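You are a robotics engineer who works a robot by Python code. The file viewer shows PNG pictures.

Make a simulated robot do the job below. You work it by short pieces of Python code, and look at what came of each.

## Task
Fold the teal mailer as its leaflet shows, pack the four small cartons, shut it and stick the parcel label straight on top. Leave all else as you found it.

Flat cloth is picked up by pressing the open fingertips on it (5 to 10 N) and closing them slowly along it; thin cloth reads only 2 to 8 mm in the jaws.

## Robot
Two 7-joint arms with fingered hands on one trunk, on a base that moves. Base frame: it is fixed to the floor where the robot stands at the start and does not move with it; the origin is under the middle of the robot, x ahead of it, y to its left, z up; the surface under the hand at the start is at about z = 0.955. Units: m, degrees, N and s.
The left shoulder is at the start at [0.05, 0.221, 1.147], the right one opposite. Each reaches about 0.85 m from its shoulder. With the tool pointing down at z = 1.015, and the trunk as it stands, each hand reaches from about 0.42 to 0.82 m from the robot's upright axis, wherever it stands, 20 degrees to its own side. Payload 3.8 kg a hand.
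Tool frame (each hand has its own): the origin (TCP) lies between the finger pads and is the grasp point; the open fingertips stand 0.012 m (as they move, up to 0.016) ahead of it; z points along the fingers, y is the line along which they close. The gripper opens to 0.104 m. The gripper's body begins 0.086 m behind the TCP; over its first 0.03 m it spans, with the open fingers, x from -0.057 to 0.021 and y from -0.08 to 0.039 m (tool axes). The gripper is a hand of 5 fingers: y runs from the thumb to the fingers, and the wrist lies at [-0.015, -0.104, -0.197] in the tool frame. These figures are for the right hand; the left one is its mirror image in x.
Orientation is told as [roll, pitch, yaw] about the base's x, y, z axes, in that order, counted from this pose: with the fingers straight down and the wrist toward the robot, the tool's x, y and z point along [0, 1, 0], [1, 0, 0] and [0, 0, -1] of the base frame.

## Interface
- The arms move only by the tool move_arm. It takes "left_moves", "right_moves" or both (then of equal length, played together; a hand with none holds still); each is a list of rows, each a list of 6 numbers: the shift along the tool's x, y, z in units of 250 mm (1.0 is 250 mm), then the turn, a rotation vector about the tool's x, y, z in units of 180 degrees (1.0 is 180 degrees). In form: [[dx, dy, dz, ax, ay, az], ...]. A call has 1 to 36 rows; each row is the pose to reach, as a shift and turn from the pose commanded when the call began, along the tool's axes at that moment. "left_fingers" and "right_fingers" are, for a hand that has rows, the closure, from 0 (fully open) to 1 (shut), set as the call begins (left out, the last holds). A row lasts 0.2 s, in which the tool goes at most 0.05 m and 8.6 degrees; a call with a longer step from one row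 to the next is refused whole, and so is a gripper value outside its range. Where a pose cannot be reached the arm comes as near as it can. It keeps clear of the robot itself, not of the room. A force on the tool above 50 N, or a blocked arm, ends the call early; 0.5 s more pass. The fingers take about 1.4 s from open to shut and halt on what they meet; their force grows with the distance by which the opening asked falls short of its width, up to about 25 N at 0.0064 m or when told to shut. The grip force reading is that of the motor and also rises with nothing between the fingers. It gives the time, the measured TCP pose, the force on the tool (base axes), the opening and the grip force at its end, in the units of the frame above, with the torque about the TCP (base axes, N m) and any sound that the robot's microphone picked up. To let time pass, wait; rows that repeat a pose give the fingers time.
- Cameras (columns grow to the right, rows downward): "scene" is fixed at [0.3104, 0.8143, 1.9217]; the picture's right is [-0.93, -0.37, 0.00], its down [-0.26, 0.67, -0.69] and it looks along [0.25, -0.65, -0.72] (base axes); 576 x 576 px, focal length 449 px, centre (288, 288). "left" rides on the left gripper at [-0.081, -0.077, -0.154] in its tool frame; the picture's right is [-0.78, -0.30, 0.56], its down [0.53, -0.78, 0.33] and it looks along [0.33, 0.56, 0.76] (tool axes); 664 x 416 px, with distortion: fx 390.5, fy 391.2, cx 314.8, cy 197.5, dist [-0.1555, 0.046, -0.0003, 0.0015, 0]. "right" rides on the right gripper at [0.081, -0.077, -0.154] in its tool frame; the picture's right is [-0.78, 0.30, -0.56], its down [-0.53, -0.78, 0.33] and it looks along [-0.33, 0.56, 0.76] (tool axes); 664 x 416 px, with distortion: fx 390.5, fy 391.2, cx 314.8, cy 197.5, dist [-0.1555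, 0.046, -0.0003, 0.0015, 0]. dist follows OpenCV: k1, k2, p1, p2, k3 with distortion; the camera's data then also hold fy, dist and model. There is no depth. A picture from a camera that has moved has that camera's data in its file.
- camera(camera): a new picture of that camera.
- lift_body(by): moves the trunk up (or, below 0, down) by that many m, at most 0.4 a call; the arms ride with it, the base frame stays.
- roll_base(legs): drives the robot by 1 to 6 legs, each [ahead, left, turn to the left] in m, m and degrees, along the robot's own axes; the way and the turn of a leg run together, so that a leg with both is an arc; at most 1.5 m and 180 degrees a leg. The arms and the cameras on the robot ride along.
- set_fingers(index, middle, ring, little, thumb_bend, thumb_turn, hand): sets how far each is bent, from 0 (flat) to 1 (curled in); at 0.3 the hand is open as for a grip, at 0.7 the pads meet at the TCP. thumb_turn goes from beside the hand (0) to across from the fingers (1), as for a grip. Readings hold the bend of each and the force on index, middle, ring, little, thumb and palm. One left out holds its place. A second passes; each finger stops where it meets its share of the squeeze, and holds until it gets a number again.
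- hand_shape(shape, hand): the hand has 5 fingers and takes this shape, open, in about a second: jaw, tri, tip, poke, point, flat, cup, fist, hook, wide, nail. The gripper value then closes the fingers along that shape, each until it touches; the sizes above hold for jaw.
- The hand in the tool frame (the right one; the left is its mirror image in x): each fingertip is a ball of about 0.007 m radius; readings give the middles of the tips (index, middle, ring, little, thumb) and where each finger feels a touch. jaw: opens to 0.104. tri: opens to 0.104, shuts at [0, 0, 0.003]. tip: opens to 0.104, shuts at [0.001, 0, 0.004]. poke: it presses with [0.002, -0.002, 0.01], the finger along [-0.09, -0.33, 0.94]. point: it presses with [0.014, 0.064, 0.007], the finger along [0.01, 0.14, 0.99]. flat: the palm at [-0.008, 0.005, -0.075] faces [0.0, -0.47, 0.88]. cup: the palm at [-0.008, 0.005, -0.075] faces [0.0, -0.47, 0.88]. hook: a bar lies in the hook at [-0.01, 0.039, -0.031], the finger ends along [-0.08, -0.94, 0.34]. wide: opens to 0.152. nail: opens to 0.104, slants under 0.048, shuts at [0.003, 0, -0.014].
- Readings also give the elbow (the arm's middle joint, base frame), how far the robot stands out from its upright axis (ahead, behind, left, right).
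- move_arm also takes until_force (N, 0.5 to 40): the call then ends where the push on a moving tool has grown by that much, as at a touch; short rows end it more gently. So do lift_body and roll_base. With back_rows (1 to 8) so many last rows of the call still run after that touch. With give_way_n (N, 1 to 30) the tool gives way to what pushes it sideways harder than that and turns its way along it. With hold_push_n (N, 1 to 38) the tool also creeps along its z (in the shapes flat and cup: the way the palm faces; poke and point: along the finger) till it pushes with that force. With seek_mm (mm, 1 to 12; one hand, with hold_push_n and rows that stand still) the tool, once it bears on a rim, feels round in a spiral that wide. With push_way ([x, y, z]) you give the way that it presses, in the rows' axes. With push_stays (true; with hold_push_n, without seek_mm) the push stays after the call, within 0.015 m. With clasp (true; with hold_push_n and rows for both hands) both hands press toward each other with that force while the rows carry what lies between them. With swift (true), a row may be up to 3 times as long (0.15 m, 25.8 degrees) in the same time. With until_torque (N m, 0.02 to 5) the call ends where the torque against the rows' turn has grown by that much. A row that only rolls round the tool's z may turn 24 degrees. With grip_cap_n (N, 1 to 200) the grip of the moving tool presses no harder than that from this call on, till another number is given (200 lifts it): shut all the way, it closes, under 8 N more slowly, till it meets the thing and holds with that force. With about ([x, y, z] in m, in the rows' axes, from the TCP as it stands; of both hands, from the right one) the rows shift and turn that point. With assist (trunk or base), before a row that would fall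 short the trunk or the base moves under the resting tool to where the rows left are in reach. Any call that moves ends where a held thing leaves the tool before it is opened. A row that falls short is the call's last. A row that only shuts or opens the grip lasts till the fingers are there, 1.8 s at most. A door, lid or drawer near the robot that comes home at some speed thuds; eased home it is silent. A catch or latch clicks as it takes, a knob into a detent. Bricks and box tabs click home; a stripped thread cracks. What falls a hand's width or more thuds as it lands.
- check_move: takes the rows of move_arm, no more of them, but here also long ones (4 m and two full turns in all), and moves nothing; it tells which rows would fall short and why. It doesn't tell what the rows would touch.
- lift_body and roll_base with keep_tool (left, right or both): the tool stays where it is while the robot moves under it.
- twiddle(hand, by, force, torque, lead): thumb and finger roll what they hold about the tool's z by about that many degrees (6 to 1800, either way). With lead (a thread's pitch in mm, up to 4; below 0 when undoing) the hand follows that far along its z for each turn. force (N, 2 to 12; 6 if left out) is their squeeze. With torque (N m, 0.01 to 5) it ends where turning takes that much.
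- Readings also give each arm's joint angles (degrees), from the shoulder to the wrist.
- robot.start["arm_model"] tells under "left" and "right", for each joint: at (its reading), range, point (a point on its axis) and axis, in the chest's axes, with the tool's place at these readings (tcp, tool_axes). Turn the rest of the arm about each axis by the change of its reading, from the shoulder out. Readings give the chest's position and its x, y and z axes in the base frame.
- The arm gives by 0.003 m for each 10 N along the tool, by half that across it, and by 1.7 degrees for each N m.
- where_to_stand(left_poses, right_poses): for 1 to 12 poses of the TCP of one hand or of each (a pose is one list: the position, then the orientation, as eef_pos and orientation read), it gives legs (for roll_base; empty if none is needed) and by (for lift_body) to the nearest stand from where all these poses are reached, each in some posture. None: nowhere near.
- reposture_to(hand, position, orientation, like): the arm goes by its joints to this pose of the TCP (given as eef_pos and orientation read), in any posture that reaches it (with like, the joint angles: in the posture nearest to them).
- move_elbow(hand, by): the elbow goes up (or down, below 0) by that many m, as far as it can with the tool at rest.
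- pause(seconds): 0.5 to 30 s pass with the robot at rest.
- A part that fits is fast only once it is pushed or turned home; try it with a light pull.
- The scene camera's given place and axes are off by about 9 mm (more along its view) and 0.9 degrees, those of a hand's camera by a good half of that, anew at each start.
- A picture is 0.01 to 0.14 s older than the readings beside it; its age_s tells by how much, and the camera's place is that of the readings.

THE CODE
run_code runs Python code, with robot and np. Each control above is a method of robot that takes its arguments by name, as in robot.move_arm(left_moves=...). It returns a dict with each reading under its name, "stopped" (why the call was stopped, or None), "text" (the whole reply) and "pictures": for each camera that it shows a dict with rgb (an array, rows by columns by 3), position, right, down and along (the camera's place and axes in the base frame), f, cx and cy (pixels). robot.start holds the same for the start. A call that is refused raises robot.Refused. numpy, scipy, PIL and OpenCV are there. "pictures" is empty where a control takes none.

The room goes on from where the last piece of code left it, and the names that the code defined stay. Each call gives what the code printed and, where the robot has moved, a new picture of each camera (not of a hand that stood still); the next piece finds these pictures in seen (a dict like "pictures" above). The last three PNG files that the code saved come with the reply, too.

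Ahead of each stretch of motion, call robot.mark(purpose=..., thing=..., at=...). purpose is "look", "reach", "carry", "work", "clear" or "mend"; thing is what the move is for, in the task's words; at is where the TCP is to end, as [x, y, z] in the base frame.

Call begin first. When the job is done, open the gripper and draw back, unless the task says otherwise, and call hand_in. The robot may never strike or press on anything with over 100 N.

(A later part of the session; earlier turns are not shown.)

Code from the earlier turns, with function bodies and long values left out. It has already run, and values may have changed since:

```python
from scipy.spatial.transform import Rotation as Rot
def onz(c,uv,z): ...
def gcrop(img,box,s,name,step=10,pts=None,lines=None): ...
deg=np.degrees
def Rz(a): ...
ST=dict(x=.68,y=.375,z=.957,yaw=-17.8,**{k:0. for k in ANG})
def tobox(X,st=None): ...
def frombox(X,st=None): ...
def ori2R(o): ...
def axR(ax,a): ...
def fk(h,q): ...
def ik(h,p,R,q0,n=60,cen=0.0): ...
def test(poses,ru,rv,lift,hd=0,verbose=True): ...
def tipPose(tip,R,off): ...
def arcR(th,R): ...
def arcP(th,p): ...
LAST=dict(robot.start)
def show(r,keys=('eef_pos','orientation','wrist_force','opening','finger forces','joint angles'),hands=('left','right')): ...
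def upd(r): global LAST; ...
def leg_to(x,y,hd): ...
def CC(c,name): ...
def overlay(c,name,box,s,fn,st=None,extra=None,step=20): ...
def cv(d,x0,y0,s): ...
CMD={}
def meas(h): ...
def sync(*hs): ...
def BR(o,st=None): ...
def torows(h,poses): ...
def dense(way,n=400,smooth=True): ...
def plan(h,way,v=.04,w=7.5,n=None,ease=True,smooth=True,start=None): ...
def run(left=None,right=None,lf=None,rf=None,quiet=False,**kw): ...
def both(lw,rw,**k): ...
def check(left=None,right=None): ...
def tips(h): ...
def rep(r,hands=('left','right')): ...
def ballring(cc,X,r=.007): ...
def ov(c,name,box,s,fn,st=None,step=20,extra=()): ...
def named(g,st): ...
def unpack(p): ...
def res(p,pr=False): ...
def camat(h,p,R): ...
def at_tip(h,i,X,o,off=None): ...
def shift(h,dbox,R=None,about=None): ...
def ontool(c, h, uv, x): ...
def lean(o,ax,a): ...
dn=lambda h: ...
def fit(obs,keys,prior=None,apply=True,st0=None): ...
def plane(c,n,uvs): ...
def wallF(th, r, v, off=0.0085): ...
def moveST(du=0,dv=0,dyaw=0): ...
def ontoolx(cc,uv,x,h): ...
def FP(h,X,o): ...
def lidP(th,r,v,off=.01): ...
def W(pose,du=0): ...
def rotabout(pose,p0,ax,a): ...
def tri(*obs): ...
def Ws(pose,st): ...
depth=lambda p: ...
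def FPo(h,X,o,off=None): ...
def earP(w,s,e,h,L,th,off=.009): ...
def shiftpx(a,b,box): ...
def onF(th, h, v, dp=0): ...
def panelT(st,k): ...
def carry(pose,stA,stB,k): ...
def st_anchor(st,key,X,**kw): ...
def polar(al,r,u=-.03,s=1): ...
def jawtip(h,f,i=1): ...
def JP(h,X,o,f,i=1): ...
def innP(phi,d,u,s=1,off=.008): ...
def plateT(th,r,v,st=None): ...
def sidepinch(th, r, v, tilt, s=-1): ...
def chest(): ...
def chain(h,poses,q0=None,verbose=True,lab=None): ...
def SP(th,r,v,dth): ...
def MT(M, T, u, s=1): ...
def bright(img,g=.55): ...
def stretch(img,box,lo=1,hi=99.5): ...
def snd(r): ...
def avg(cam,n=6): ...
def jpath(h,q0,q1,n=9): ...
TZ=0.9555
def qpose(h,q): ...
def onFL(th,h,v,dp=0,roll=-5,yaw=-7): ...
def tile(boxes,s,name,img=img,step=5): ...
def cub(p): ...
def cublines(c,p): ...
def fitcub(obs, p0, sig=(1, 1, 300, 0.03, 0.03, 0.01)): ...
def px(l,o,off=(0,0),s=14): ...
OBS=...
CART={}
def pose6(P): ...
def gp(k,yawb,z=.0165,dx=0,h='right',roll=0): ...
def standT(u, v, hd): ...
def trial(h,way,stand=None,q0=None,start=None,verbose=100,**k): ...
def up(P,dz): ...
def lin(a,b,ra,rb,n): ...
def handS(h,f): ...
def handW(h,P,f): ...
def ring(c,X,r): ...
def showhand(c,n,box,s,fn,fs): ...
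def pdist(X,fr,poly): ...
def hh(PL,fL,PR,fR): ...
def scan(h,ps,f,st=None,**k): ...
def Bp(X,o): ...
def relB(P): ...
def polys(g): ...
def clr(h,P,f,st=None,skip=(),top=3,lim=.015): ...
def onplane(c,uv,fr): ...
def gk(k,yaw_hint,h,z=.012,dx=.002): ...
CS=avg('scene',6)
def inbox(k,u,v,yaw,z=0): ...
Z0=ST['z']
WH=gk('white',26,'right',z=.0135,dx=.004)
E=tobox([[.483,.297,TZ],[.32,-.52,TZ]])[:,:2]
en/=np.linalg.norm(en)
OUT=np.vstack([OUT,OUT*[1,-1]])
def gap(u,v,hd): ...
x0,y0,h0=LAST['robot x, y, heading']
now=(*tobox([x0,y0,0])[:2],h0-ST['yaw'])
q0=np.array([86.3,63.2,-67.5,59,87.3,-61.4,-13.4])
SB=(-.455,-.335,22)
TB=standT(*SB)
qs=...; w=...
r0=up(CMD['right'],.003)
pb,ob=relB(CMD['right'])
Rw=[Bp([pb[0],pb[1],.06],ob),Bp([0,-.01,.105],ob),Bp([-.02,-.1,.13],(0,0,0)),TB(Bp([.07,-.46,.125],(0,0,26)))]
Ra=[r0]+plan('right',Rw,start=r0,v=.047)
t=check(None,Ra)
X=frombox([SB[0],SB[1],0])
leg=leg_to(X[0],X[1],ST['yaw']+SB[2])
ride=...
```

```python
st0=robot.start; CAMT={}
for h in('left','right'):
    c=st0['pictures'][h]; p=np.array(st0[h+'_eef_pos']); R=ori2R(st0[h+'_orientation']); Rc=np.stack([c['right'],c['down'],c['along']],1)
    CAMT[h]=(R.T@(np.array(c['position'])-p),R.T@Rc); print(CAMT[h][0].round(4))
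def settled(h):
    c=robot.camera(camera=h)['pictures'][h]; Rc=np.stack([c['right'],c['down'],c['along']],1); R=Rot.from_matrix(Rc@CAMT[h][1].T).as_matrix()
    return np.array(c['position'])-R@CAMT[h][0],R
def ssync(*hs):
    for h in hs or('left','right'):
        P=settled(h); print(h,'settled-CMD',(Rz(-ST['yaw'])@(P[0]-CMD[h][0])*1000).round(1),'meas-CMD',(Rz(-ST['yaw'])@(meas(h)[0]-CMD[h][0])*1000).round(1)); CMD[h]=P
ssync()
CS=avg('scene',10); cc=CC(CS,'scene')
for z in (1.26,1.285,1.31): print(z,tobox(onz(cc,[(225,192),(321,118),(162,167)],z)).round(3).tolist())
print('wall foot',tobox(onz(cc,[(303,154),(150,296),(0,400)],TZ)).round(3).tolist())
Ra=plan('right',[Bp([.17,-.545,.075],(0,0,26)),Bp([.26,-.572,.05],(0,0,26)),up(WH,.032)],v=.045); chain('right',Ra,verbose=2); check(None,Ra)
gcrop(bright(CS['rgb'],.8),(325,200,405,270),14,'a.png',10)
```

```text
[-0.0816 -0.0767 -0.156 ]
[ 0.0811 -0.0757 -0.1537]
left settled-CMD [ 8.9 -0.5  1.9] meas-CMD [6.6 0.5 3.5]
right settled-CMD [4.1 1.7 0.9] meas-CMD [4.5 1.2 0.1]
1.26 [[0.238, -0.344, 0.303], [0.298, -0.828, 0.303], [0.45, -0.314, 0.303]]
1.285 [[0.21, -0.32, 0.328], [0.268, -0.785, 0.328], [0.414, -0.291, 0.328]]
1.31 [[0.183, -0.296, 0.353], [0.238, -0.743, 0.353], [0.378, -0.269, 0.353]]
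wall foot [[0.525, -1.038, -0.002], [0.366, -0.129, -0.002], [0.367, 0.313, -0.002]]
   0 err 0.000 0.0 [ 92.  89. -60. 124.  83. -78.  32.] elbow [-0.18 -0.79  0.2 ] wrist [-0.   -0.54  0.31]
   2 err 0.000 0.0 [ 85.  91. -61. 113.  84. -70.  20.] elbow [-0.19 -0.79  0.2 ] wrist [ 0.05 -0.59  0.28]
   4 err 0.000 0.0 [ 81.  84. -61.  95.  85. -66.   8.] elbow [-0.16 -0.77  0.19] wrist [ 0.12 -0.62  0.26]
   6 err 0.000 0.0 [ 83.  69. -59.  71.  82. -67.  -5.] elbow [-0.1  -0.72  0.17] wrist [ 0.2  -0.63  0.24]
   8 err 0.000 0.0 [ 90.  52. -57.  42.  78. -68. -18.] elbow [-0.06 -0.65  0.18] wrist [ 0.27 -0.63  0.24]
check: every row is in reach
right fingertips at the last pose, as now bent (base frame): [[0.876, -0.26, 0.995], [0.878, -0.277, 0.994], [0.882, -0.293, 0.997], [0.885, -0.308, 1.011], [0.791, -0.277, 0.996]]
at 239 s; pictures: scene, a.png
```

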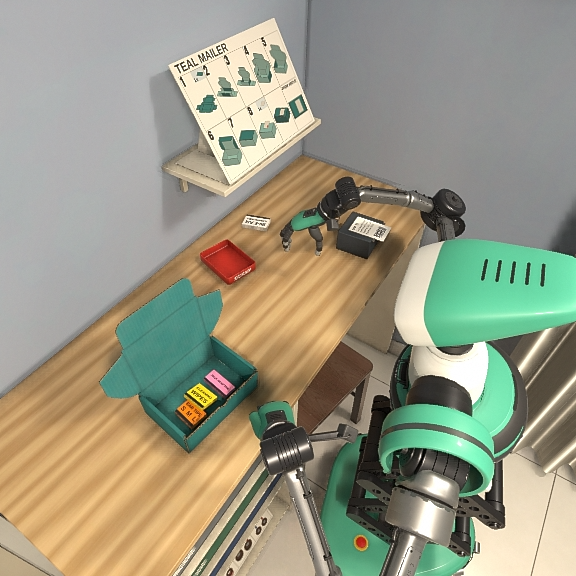

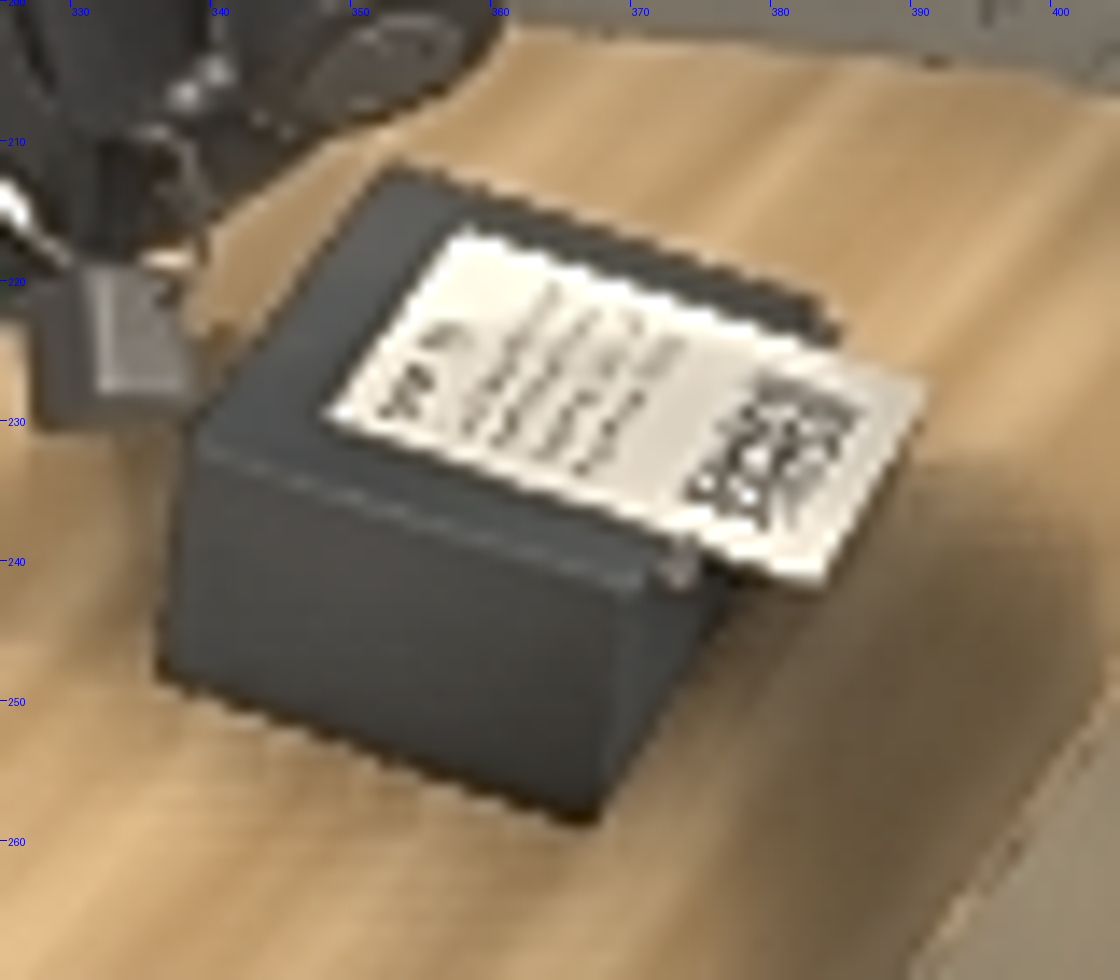

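```python
CS_label=CS
for h,sx in(('left',-1),('right',1)): CAMT[h]=(np.array([.081*sx,-.077,-.154]),CAMT[h][1])
ssync()
Ra=plan('right',[Bp([.16,-.54,.075],(0,0,26)),Bp([.25,-.572,.042],(0,0,26)),up(WH,.024)],v=.045); chain('right',Ra,verbose=2)
print([round(float(P[0][2]-TZ),3) for P in Ra])
robot.mark(purpose='reach',thing='white carton',at=[float(x) for x in WH[0]])
r=run(None,Ra,rf=0)
CR=avg('right',3); gcrop(CR['rgb'],(170,130,450,410),4,'c.png',20,lines=cublines(CC(CR,'right'),CART['white']))
```

```text
left settled-CMD [-0.2 -0.7  2. ] meas-CMD [-2.3  1.1  1.6]
right settled-CMD [ 1.1  0.7 -0.3] meas-CMD [ 0.4 -0.5 -0.8]
   0 err 0.000 0.0 [ 92.  89. -60. 124.  83. -78.  32.] elbow [-0.18 -0.79  0.2 ] wrist [-0.   -0.53  0.31]
   2 err 0.000 0.0 [ 85.  91. -61. 113.  84. -69.  20.] elbow [-0.19 -0.79  0.2 ] wrist [ 0.05 -0.59  0.28]
   4 err 0.000 0.0 [ 80.  85. -61.  96.  85. -65.   8.] elbow [-0.16 -0.78  0.19] wrist [ 0.12 -0.62  0.25]
   6 err 0.000 0.0 [ 82.  69. -59.  71.  82. -66.  -5.] elbow [-0.11 -0.73  0.17] wrist [ 0.2  -0.63  0.24]
   8 err 0.000 0.0 [ 89.  52. -57.  43.  78. -67. -18.] elbow [-0.06 -0.65  0.17] wrist [ 0.27 -0.63  0.23]
[0.119, 0.102, 0.086, 0.07, 0.054, 0.044, 0.04, 0.038, 0.037]
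t 241.3 stopped: None ["right joints allow a turn about the tool's z of: [90.0, -10.0]"]
  right box [ 0.3491 -0.5698  0.0343] ori [ 0.2  0.2 26.7] err [-3.6 -2.1 -1.4] F [-0.2  0.3 -0.6] ff [0.0, 0.0, 0.0, 0.0, 0.0, 0.0] open 0.1008 q [92.0, 54.2, -65.7, 44.0, 84.4, -65.4, -17.9]
     idx [ 0.3978 -0.539   0.0306] mid [ 0.4066 -0.5529  0.0299] thumb [ 0.297  -0.5965  0.0327]
at 241 s; pictures: scene, right, c.png
```

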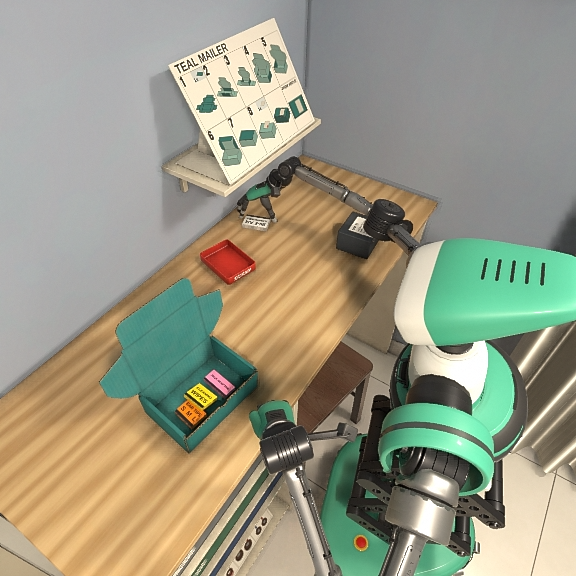

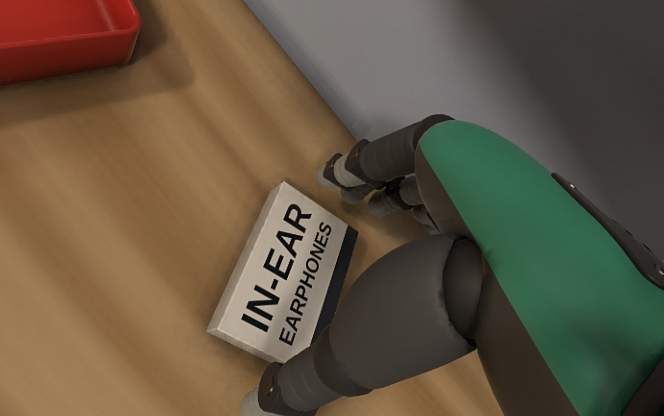

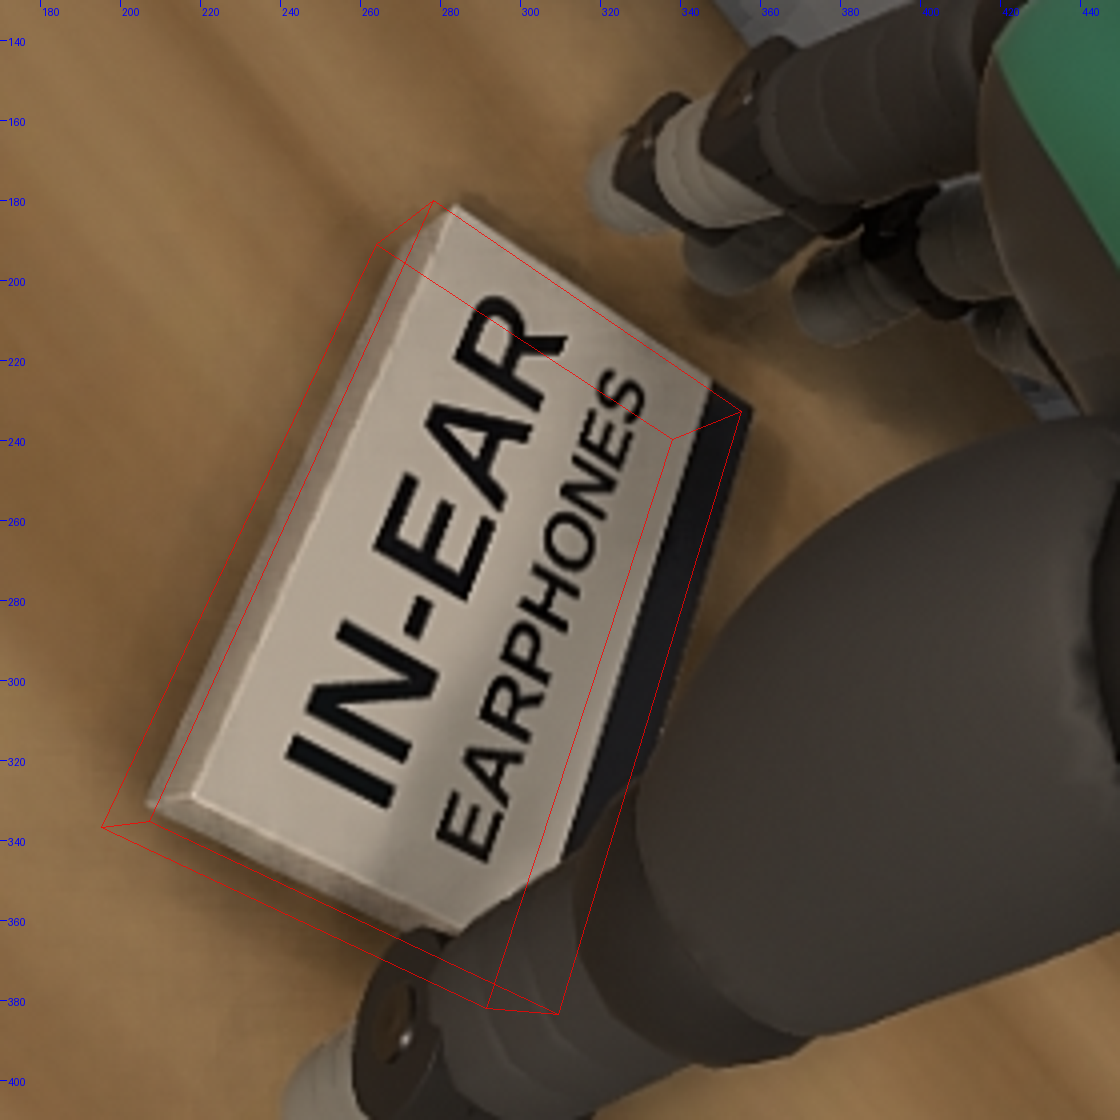

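```python
p,rms=fitcub([('scene',CS,*OBS['white'],1.5),('right',CR,px([(456,204),(754,408),(192,796)],(170,130),s=4),px([(143,805),(400,243)],(170,130),s=4),1.)],CART['white']); print(p.round(4),rms,CART['white'].round(4)); CART['white']=p
ssync('right')
WH=gk('white',26,'right',z=.0135,dx=.006); print(relB(WH))
Ra=plan('right',[up(WH,.012),WH],v=.013)
r=run(None,Ra)
if not r['stopped']:
    r=run(None,[WH],rf=1,grip_cap_n=12); print(LAST['right_grip_force'])
```

```text
[ 8.397000e-01 -2.760000e-01 -1.719474e+02  8.420000e-02  5.430000e-02
  1.590000e-02] 0.32719815792782525 [ 8.360000e-01 -2.736000e-01 -1.720946e+02  8.640000e-02  5.500000e-02
  1.670000e-02]
right settled-CMD [-2.1 -3.2 -2.6] meas-CMD [-3.6 -2.1 -1.4]
(array([ 0.35615699, -0.567045  ,  0.0117181 ]), array([ 0.        ,  0.        , 26.60818552]))
t 242.4 stopped: None ["right joints allow a turn about the tool's z of: [90.0, -10.0]"]
  right box [ 0.3571 -0.5659  0.0112] ori [ 0.3 -0.3 26.6] err [ 0.9  1.1 -0.5] F [-0.4 -1.1  0.1] ff [0.0, 0.0, 0.1, 0.0, 0.0, 0.1] open 0.1008 q [89.9, 52.3, -65.0, 41.1, 84.9, -62.7, -19.6]
     idx [ 0.4059 -0.5351  0.008 ] mid [ 0.4146 -0.5491  0.0073] thumb [ 0.305  -0.5925  0.0091]
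t 243.5 stopped: None ['left_mean force: [0.22, 0.23, -0.25]', 'right_mean force: [0.04, 0.28, 0.08]', 'right_touch: [-, -, [-0.0269, 0.036, 0.0002], -, [0.0013, -0.0479, -0.0022]]', "right joints allow a turn about the tool's z of: [90.0, -10.0]"]
  right box [ 0.3571 -0.5662  0.0112] ori [ 0.3 -0.2 26.6] err [ 0.9  0.8 -0.5] F [0.9 0.5 0.6] ff [0.0, 0.0, 0.7, 0.1, 0.7, 0.1] open 0.0887 q [89.9, 52.3, -65.1, 41.2, 84.9, -62.7, -19.6]
     idx [ 0.4035 -0.5366  0.007 ] mid [ 0.4016 -0.5557  0.0076] thumb [ 0.3064 -0.5907  0.0091]
0.0
at 243 s; pictures: scene, right
```

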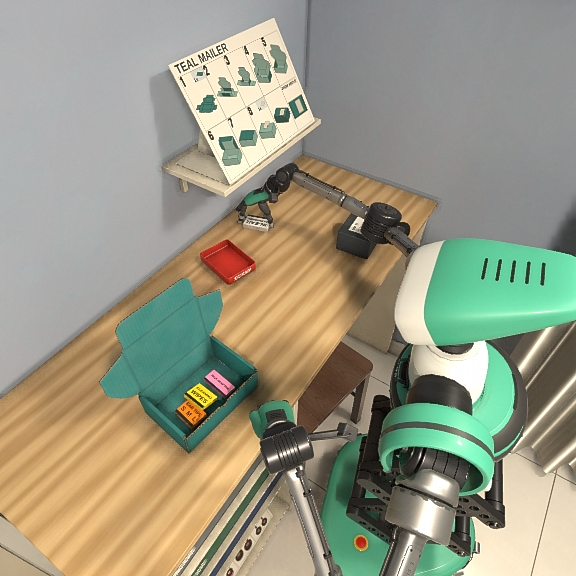

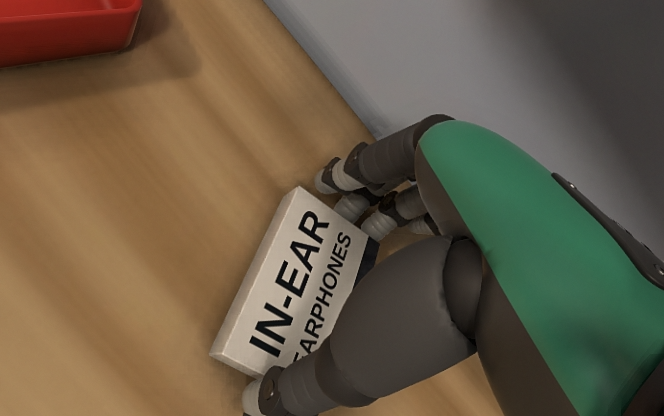

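```python
CR=avg('right',3); gcrop(CR['rgb'],(170,130,450,416),3,'c.png',20)
print(robot.camera(camera='right')['text'][:600])
SC=(-.505,0,1); TC=standT(*SC); print(gap(*SC))
```

```text
taken
0.08111504137917948
at 243 s; pictures: c.png
```

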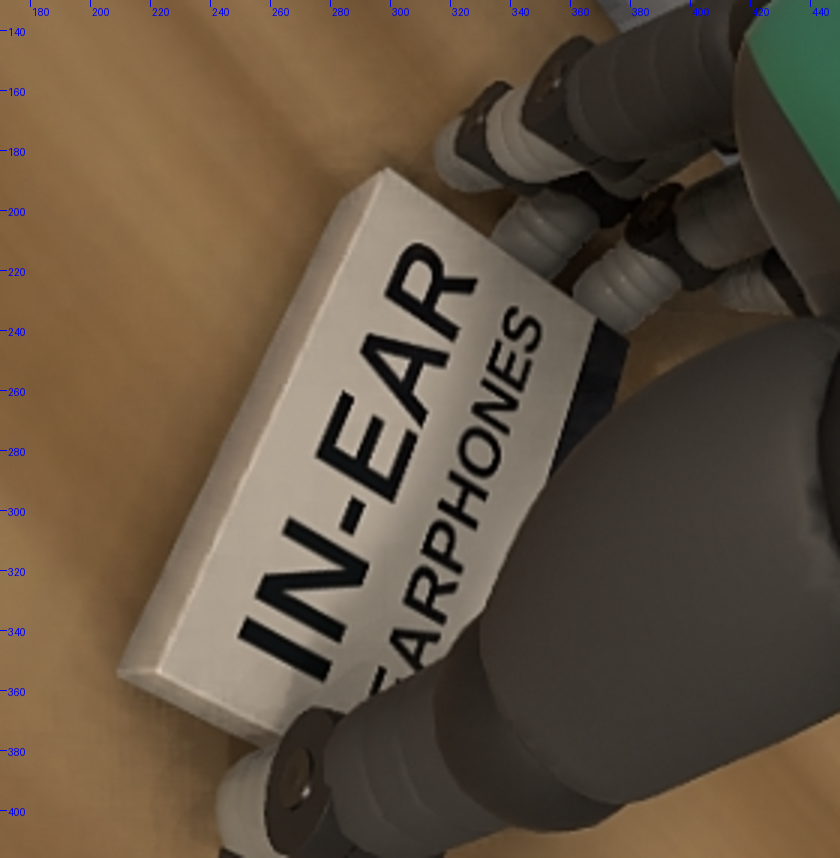

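```python
r=run(None,[up(WH,.001)]*3,rf=1,grip_cap_n=12); print(LAST['right_grip_force'])
```

```text
t 244.6 stopped: None ['left_mean force: [0.11, 0.26, 0.13]', 'right_mean force: [0.16, 0.09, -0.1]', 'right_touch: [[0.0068, 0.0386, -0.0014], [-0.011, 0.0379, 0.0036], [-0.0276, 0.0364, -0.0002], -, [0.0012, -0.0452, 0.0001]]', "right joints allow a turn about the tool's z of: [90.0, -10.0]"]
  right box [ 0.3567 -0.5667  0.0137] ori [ 0.3 -0.2 26.6] err [0.5 0.4 1. ] F [ 0.5  0.6 -0.4] ff [3.0, 5.7, 1.2, 0.0, 9.8, 0.0] open 0.0874 q [90.1, 52.2, -65.0, 41.0, 84.8, -62.9, -19.6]
     idx [ 0.3964 -0.5401  0.0079] mid [ 0.4003 -0.557   0.0094] thumb [ 0.3103 -0.5889  0.0106]
11.9
at 245 s; pictures: scene
```

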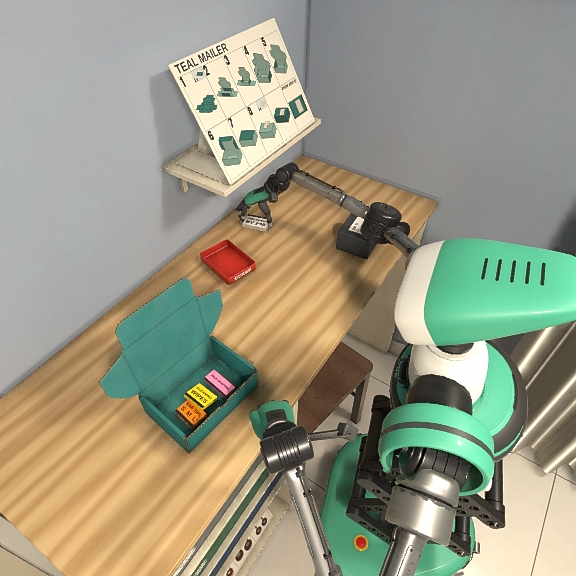

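```python
r0=up(CMD['right'],.004)
Rw=[Bp([.335,-.565,.035],(0,0,27)),Bp([.24,-.55,.045],(0,0,32)),Bp([.13,-.47,.09],(0,0,55)),TC(Bp([-.04,-.19,.13],(0,0,70)))]
Ra=[r0]+plan('right',Rw,start=r0,v=.045,w=8); w,qs=chain('right',Ra,verbose=2); print(relB(Ra[-1])); t=check(None,Ra)
if 'every row' in t:
    robot.mark(purpose='carry',thing='white carton',at=[float(x) for x in frombox([0,0,.027])])
    r=run(None,Ra); print(LAST['right_grip_force'])
    if not r['stopped'] and LAST['right_opening']>.07:
        X=frombox([SC[0],SC[1],0]); r=ride([leg_to(X[0],X[1],ST['yaw']+SC[2])]); print(LAST['robot x, y, heading'],X)
```

```text
0 err 0.000 0.0 [ 90.  52. -62.  41.  82. -64. -20.] elbow [-0.06 -0.65  0.17] wrist [ 0.27 -0.63  0.21]
   2 err 0.000 0.0 [ 83.  66. -59.  67.  83. -67.  -8.] elbow [-0.09 -0.71  0.17] wrist [ 0.21 -0.63  0.24]
   4 err 0.000 0.0 [ 77.  79. -56.  91.  89. -66.  -4.] elbow [-0.14 -0.76  0.18] wrist [ 0.14 -0.61  0.25]
   6 err 0.000 0.0 [ 77.  83. -53. 104.  96. -70.  -7.] elbow [-0.16 -0.77  0.18] wrist [ 0.09 -0.58  0.28]
   8 err 0.000 0.0 [ 80.  79. -51. 109. 102. -75. -12.] elbow [-0.14 -0.76  0.18] wrist [ 0.07 -0.54  0.3 ]
   10 err 0.000 0.0 [ 84.  71. -52. 109. 106. -80. -18.] elbow [-0.11 -0.73  0.18] wrist [ 0.06 -0.49  0.32]
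   12 err 0.000 0.0 [ 89.  64. -55. 107. 110. -83. -24.] elbow [-0.09 -0.71  0.18] wrist [ 0.06 -0.45  0.33]
(array([ 0.04483033, -0.34913307,  0.13      ]), array([ 0.        ,  0.        , 91.75562411]))
check: every row is in reach
right fingertips at the last pose, as now bent (base frame): [[0.622, 0.083, 1.083], [0.637, 0.074, 1.085], [0.654, 0.069, 1.089], [0.666, 0.064, 1.101], [0.599, -0.013, 1.085]]
t 247.6 stopped: None ['right_touch: [[0.0062, 0.0391, -0.0007], [-0.0113, 0.0379, 0.0044], [-0.0272, 0.0381, -0.0003], -, [0.0004, -0.0446, 0.0001]]', "right joints allow a turn about the tool's z of: [210.0, -130.0]"]
  right box [ 0.0437 -0.3451  0.1306] ori [-0.1 -0.2 91.8] err [-1.1  4.   0.6] F [-1.3 -0.  -1.1] ff [2.3, 5.5, 1.8, 0.0, 9.6, 0.0] open 0.0871 q [93.2, 65.1, -60.3, 107.1, 111.4, -80.7, -24.3]
     idx [ 0.0363 -0.2979  0.1248] mid [ 0.0533 -0.3015  0.1264] thumb [ 0.0449 -0.3959  0.1273]
11.8
t 250.4 stopped: None ['right_touch: [[0.0062, 0.0393, -0.0015], [-0.0108, 0.0377, 0.0032], [-0.027, 0.0377, -0.0006], -, [0.0003, -0.0455, -0.0011]]']
  left box [-0.184   0.2421  0.138 ] ori [  0.   -0.2 -59. ] err [-3.6  1.7 -0.9] F [ 0.2  0.1 -0.5] ff [0.0, 0.1, 0.0, 0.0, 0.0, 0.0] open 0.0565 q [24.2, 71.1, 23.0, 133.3, 112.5, -94.4, -9.8]
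     idx [-0.1719  0.2091  0.1338] mid [-0.1567  0.218   0.1345] thumb [-0.2027  0.2733  0.1356]
  right box [-0.0367 -0.1897  0.1315] ori [-0.1 -0.3 70.4] err [-2.1  4.2  1.5] F [ 0.4 -0.8 -0.3] ff [1.9, 5.6, 1.6, 0.1, 9.0, 0.0] open 0.0878 q [93.1, 65.2, -60.3, 107.1, 111.4, -80.6, -24.3]
     idx [-0.0264 -0.1431  0.1258] mid [-0.0119 -0.1526  0.1274] thumb [-0.0542 -0.2374  0.1282]
[0.2036, 0.5323, -17.0] [0.20293648 0.54150655 0.9572819 ]
at 250 s; pictures: scene, right, left
```

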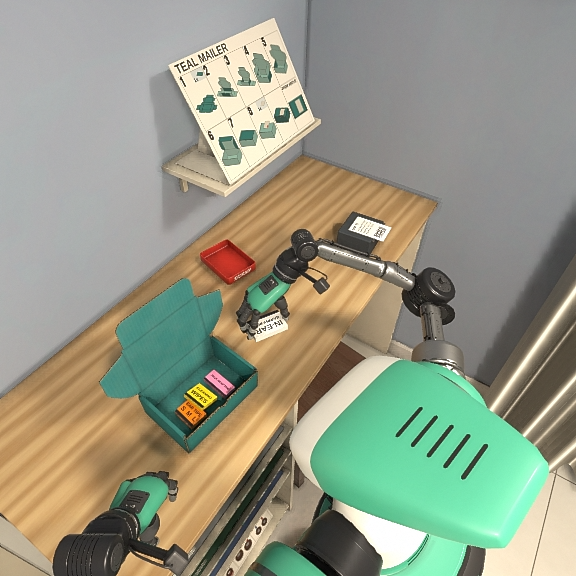

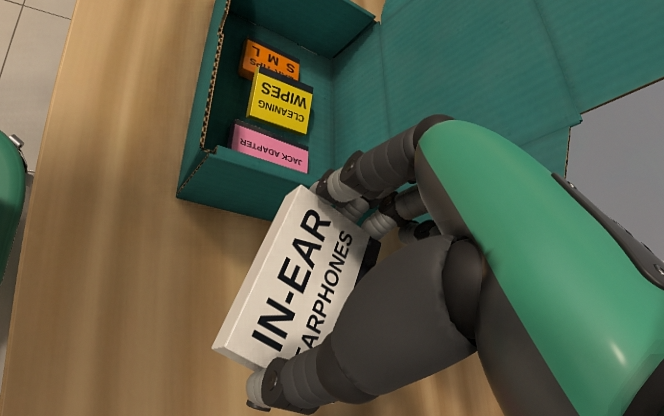

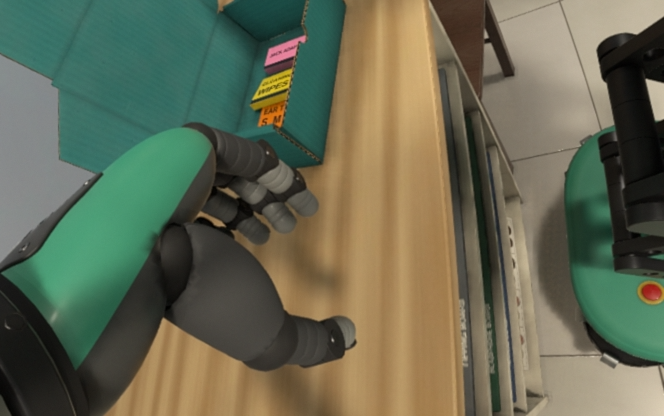

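```python
CR=avg('right',4); CL=avg('left',4); CS=avg('scene',8)
gcrop(bright(CR['rgb'],.7),(190,20,350,190),6,'a.png',10)
gcrop(bright(CL['rgb'],.7),(230,20,330,140),8,'b.png',10)
gcrop(CS['rgb'],(165,355,250,435),12,'c.png',10)
```

```text
at 250 s; pictures: a.png, b.png, c.png
```

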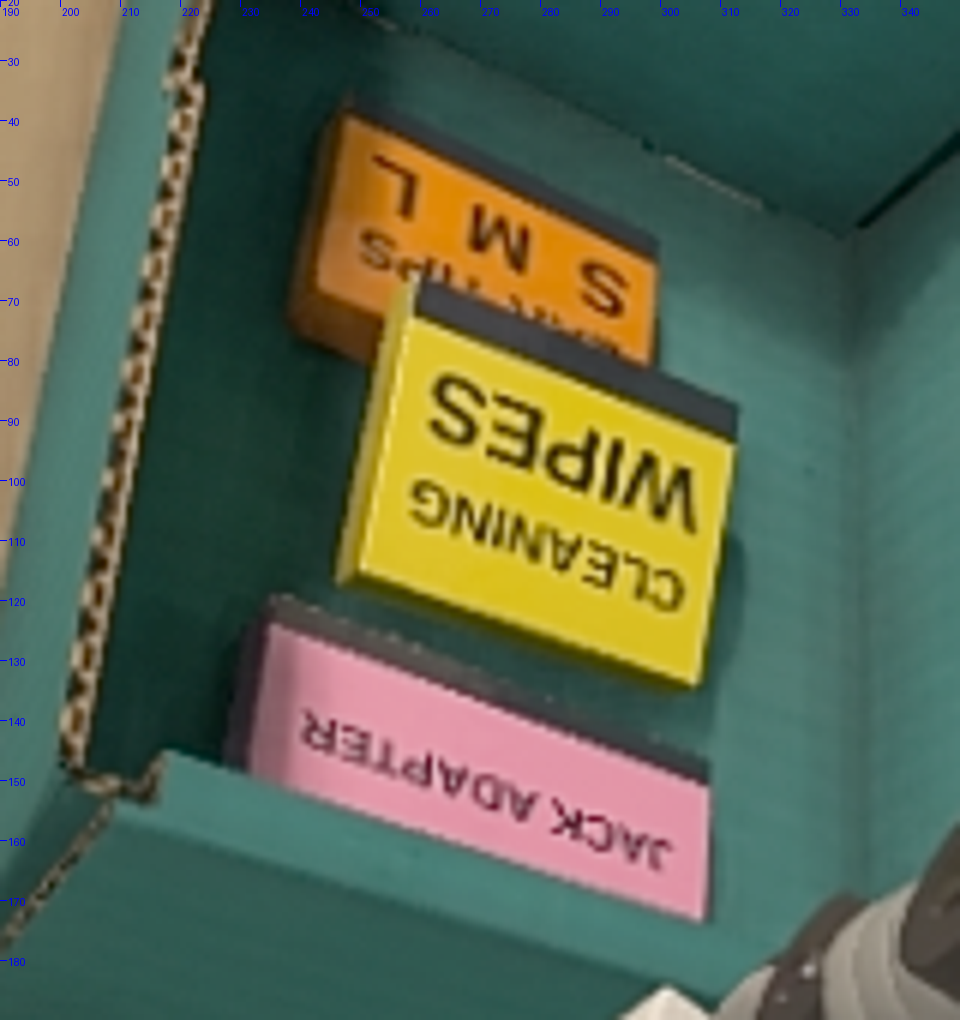

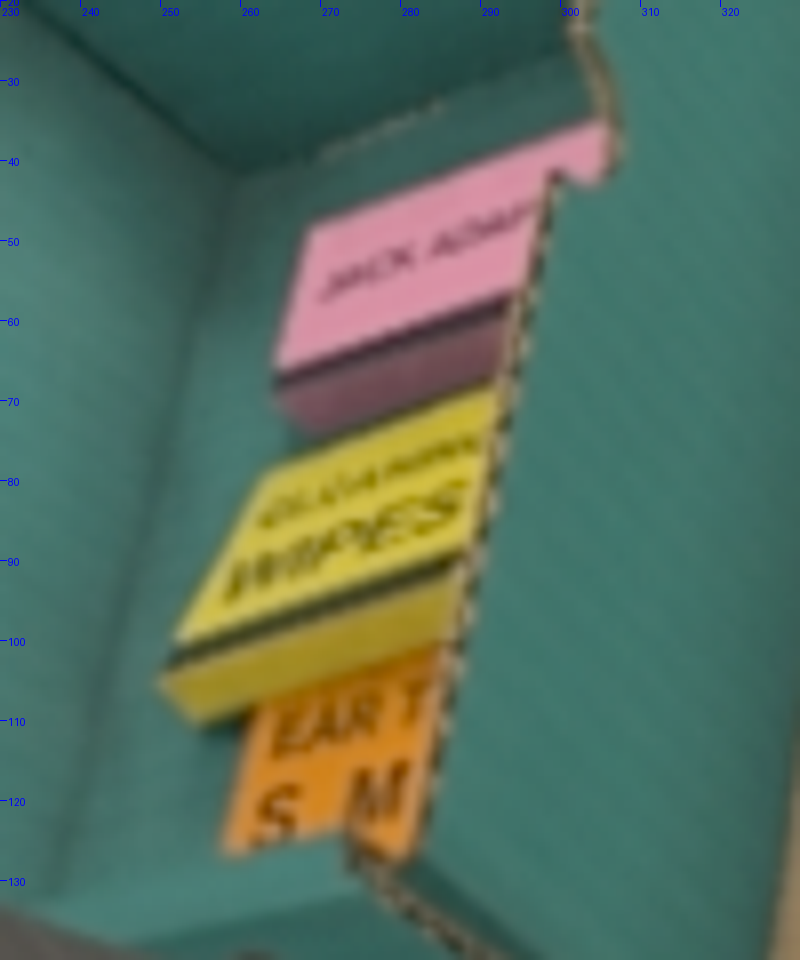

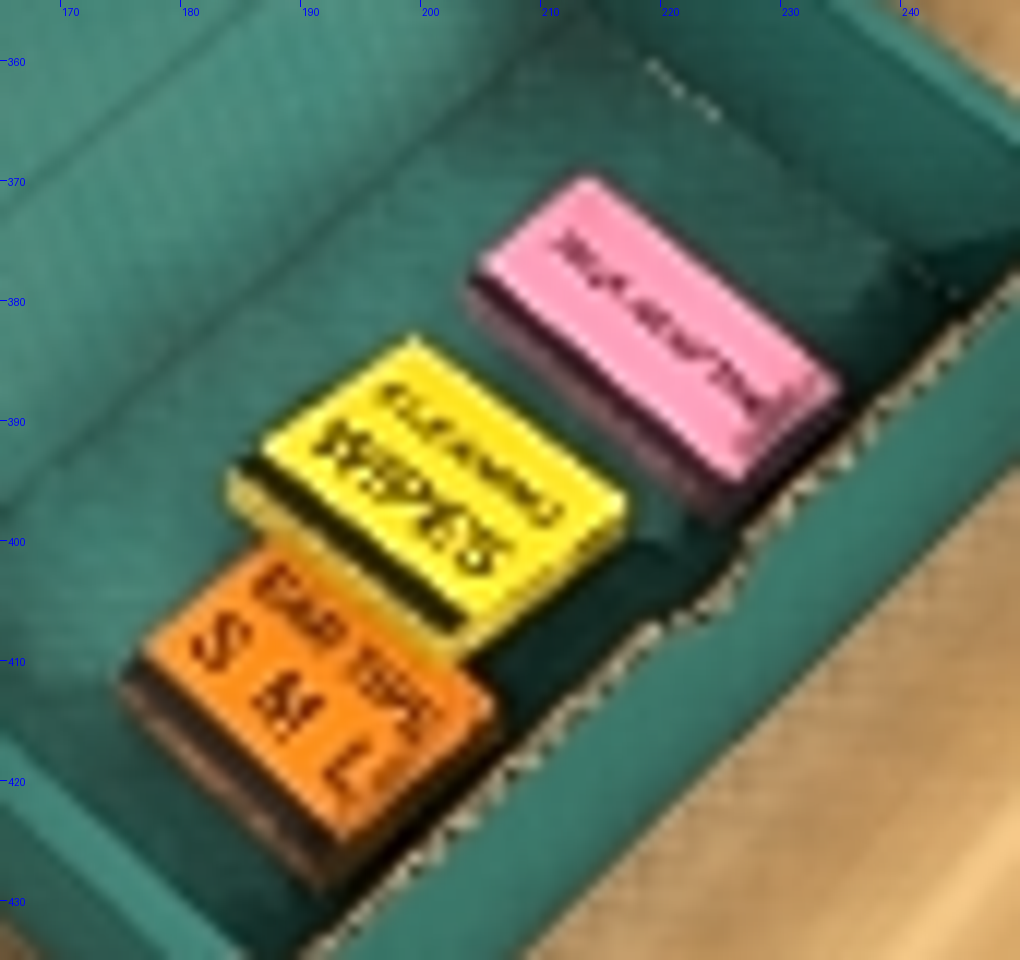

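```python
ssync()
yr=px([(417,275),(740,405),(697,685),(358,577)],(190,20),s=6); ys=px([(455,640),(238,463),(415,335),(628,500)],(165,355),s=12)
for a,b in zip(yr,ys):
    X,e=tri(('right',CR,a),('scene',CS,b)); print(tobox(X).round(4),round(e,4))
print('orange',tobox(onz(CC(CR,'right'),px([(316,290),(348,100),(658,240)],(190,20),s=6),Z0+.012)).round(4)[:,:2])
print('pink',tobox(onz(CC(CR,'right'),px([(272,595),(712,760),(707,920)],(190,20),s=6),Z0+.011)).round(4)[:,:2])
# white carton in the tool frame
Pm=CMD['right']; gcrop(CR['rgb'],(190,160,420,400),4,'a.png',10)
ov(CR,'right',(150,0,664,260),2,'b.png')
```

```text
left settled-CMD [-3.7  1.8 -0.2] meas-CMD [-3.6  1.7 -0.9]
right settled-CMD [-0.9  5.8  1.3] meas-CMD [-2.1  4.2  1.5]
[-0.0268  0.0235  0.0245] 0.0017
[0.0322 0.0254 0.026 ] 0.001
[ 0.0346 -0.0211  0.0122] 0.0008
[-0.024  -0.0234  0.0103] 0.0011
orange [[-0.0362  0.0252]
 [-0.0356  0.0673]
 [ 0.0244  0.0687]]
pink [[-0.036  -0.032 ]
 [ 0.0395 -0.0327]
 [ 0.0394 -0.0613]]
at 250 s; pictures: a.png, b.png
```

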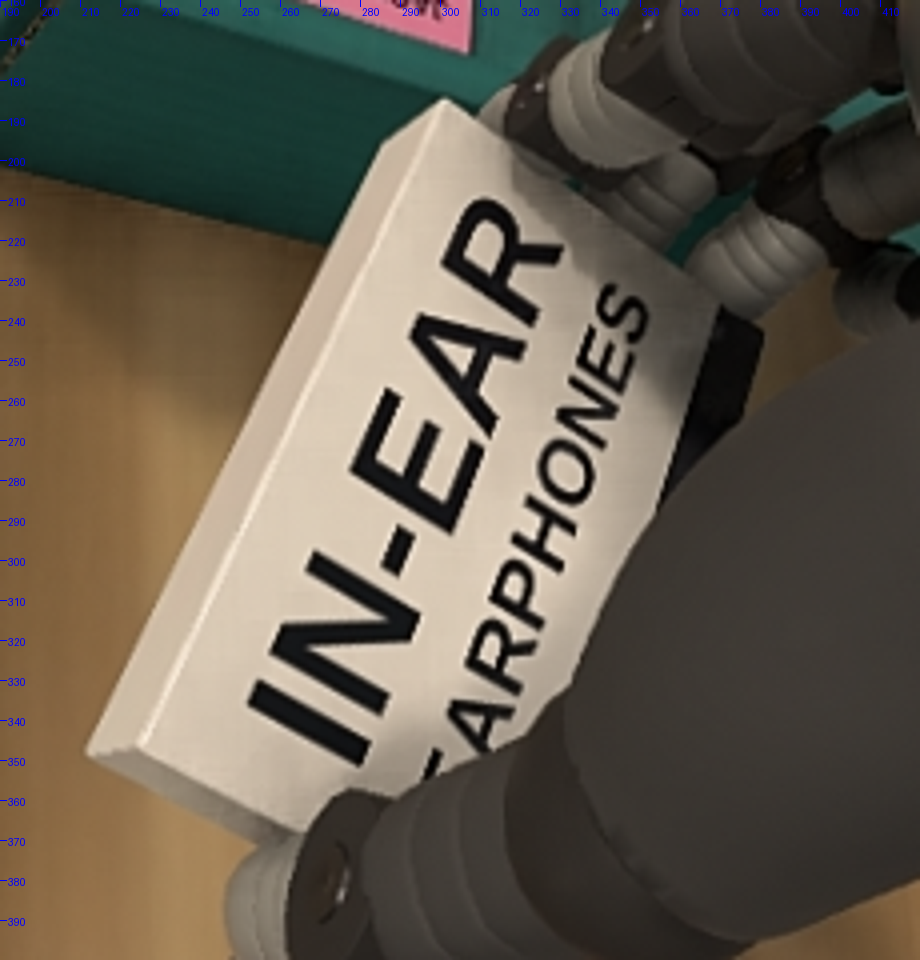

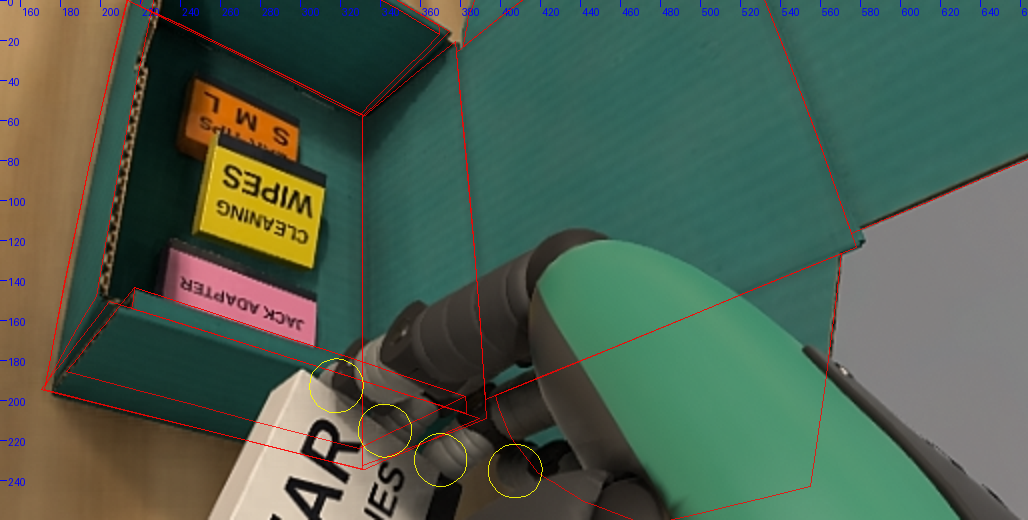

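```python
def TIP(h,X,o,f,i):
    S,N=handS(h,f); t=S[N.index('tip%d'%i),:3]; R=ori2R(o) if np.ndim(o)==1 else o; return W((np.array(X,float)-R@t,R))
for f in (0,.15):
    for pit in (0,8,15):
        print(f,pit,[clr('left',TIP('left',[-.008,v,.023],(0,pit,-90),f,0),f,skip=('base','table')) for v in (.041,.025)])
LH=Bp([-.008,.107,.04],(0,0,-90)); print(clr('left',LH,.88,skip=('base','table')))
for v in (-.01,-.02,-.03):
    P=Bp([-.003,v,.027],(0,0,90)); print(v,clr('right',P,.05,skip=('base','table')),round(hh(LH,.88,P,.05),3))
```

```text
0 0 [[], [('oL:th', 9), ('sL:th', 9)]]
0 8 [[], [('sL:th', 6), ('oL:th', 6), ('iL:th', 12)]]
0 15 [[], [('sL:th', 7), ('oL:th', 7), ('iL:th', 14)]]
0.15 0 [[('sL:th', 15), ('oL:th', 15)], [('oL:th', -1), ('sL:th', -1), ('iL:th', 6)]]
0.15 8 [[('sL:th', 10), ('oL:th', 10)], [('sL:th', -2), ('oL:th', -2), ('iL:th', 3)]]
0.15 15 [[('sL:th', 10), ('oL:th', 10)], [('oL:th', -4), ('sL:th', -4), ('iL:th', 2)]]
[('iL:tip1', 1), ('iL:tip0', 1), ('iL:tip2', 2)]
-0.01 [] 0.01
-0.02 [('iR:th', 15), ('sR:th', 15)] 0.02
-0.03 [('iR:th', 5), ('sR:th', 5), ('iR:tip4', 7)] 0.03
at 250 s; pictures: none, as the robot has not moved
```

```python
N1=TIP('left',[-.008,.043,.023],(0,0,-90),0,0); N2=TIP('left',[-.008,.0245,.023],(0,0,-90),0,0); print(relB(N1)[0],relB(N2)[0])
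La=plan('left',[Bp([-.08,.15,.13],(0,0,-80)),up(N1,.085),up(N1,.045),N1],v=.04)+plan('left',[N2],start=N1,v=.0065,ease=False)
Ra=plan('right',[Bp([-.015,-.11,.12],(0,0,86))],n=len(La))
scan('left',La,0,skip=('base','table')); scan('right',Ra,.2); print(len(La),min(hh(a,0,b,.2) for a,b in zip(La,Ra))); t=check(La,Ra)
if 'every row' in t:
    robot.mark(purpose='mend',thing='yellow carton',at=[float(x) for x in N2[0]])
    r=run(La,Ra,lf=0); snd(r)
    CS=avg('scene',4); gcrop(CS['rgb'],(165,355,250,435),10,'c.png',10)
```

```text
[-0.002   0.102   0.0265] [-0.002   0.0835  0.0265]
    left 11 [-0.002  0.09   0.026] [('sL:th', 14), ('oL:th', 14)]
    left 12 [-0.002  0.084  0.026] [('oL:th', 9), ('sL:th', 9)]
13 0.08795374002644972
check: every row is in reach
left fingertips at the last pose, as now bent (base frame): [[0.688, 0.428, 0.978], [0.704, 0.423, 0.978], [0.72, 0.417, 0.982], [0.733, 0.41, 0.994], [0.716, 0.494, 0.979]]
right fingertips at the last pose, as now bent (base frame): [[0.643, 0.325, 1.071], [0.657, 0.315, 1.073], [0.673, 0.309, 1.077], [0.686, 0.304, 1.09], [0.611, 0.233, 1.074]]
t 254.3 stopped: None ['right_touch: [[0.0058, 0.0391, 0.0001], [-0.0115, 0.0382, 0.004], [-0.0272, 0.0377, -0.0004], -, [-0.0006, -0.0458, 0.0006]]', "left joints allow a turn about the tool's z of: [120.0, -210.0]", "right joints allow a turn about the tool's z of: [220.0, -120.0]"]
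  left box [-0.0015  0.0814  0.0228] ori [ -0.2   0.  -89.9] err [ 0.5 -2.1 -3.7] F [ 0.4 -0.6  0. ] ff [0.0, 0.2, 0.0, 0.0, 0.0, 0.1] open 0.0958 q [70.5, 34.7, -46.2, 92.6, 92.9, -89.4, -41.7]
     idx [-0.007   0.0226  0.0202] mid [0.01   0.0225 0.0178] thumb [-0.001   0.1408  0.022 ]
  right box [-0.0156 -0.1126  0.119 ] ori [ 0.3 -0.1 85.8] err [-0.6 -2.6 -1. ] F [ 0.3  0.2 -0.2] ff [1.3, 5.3, 1.5, 0.0, 8.1, 0.0] open 0.0871 q [93.1, 48.3, -62.1, 97.0, 110.7, -83.6, -33.0]
     idx [-0.0185 -0.0662  0.1121] mid [-0.0015 -0.0702  0.1146] thumb [-0.0201 -0.1629  0.1158]
['time_s: 254.3']
at 255 s; pictures: scene, right, left, c.png
```

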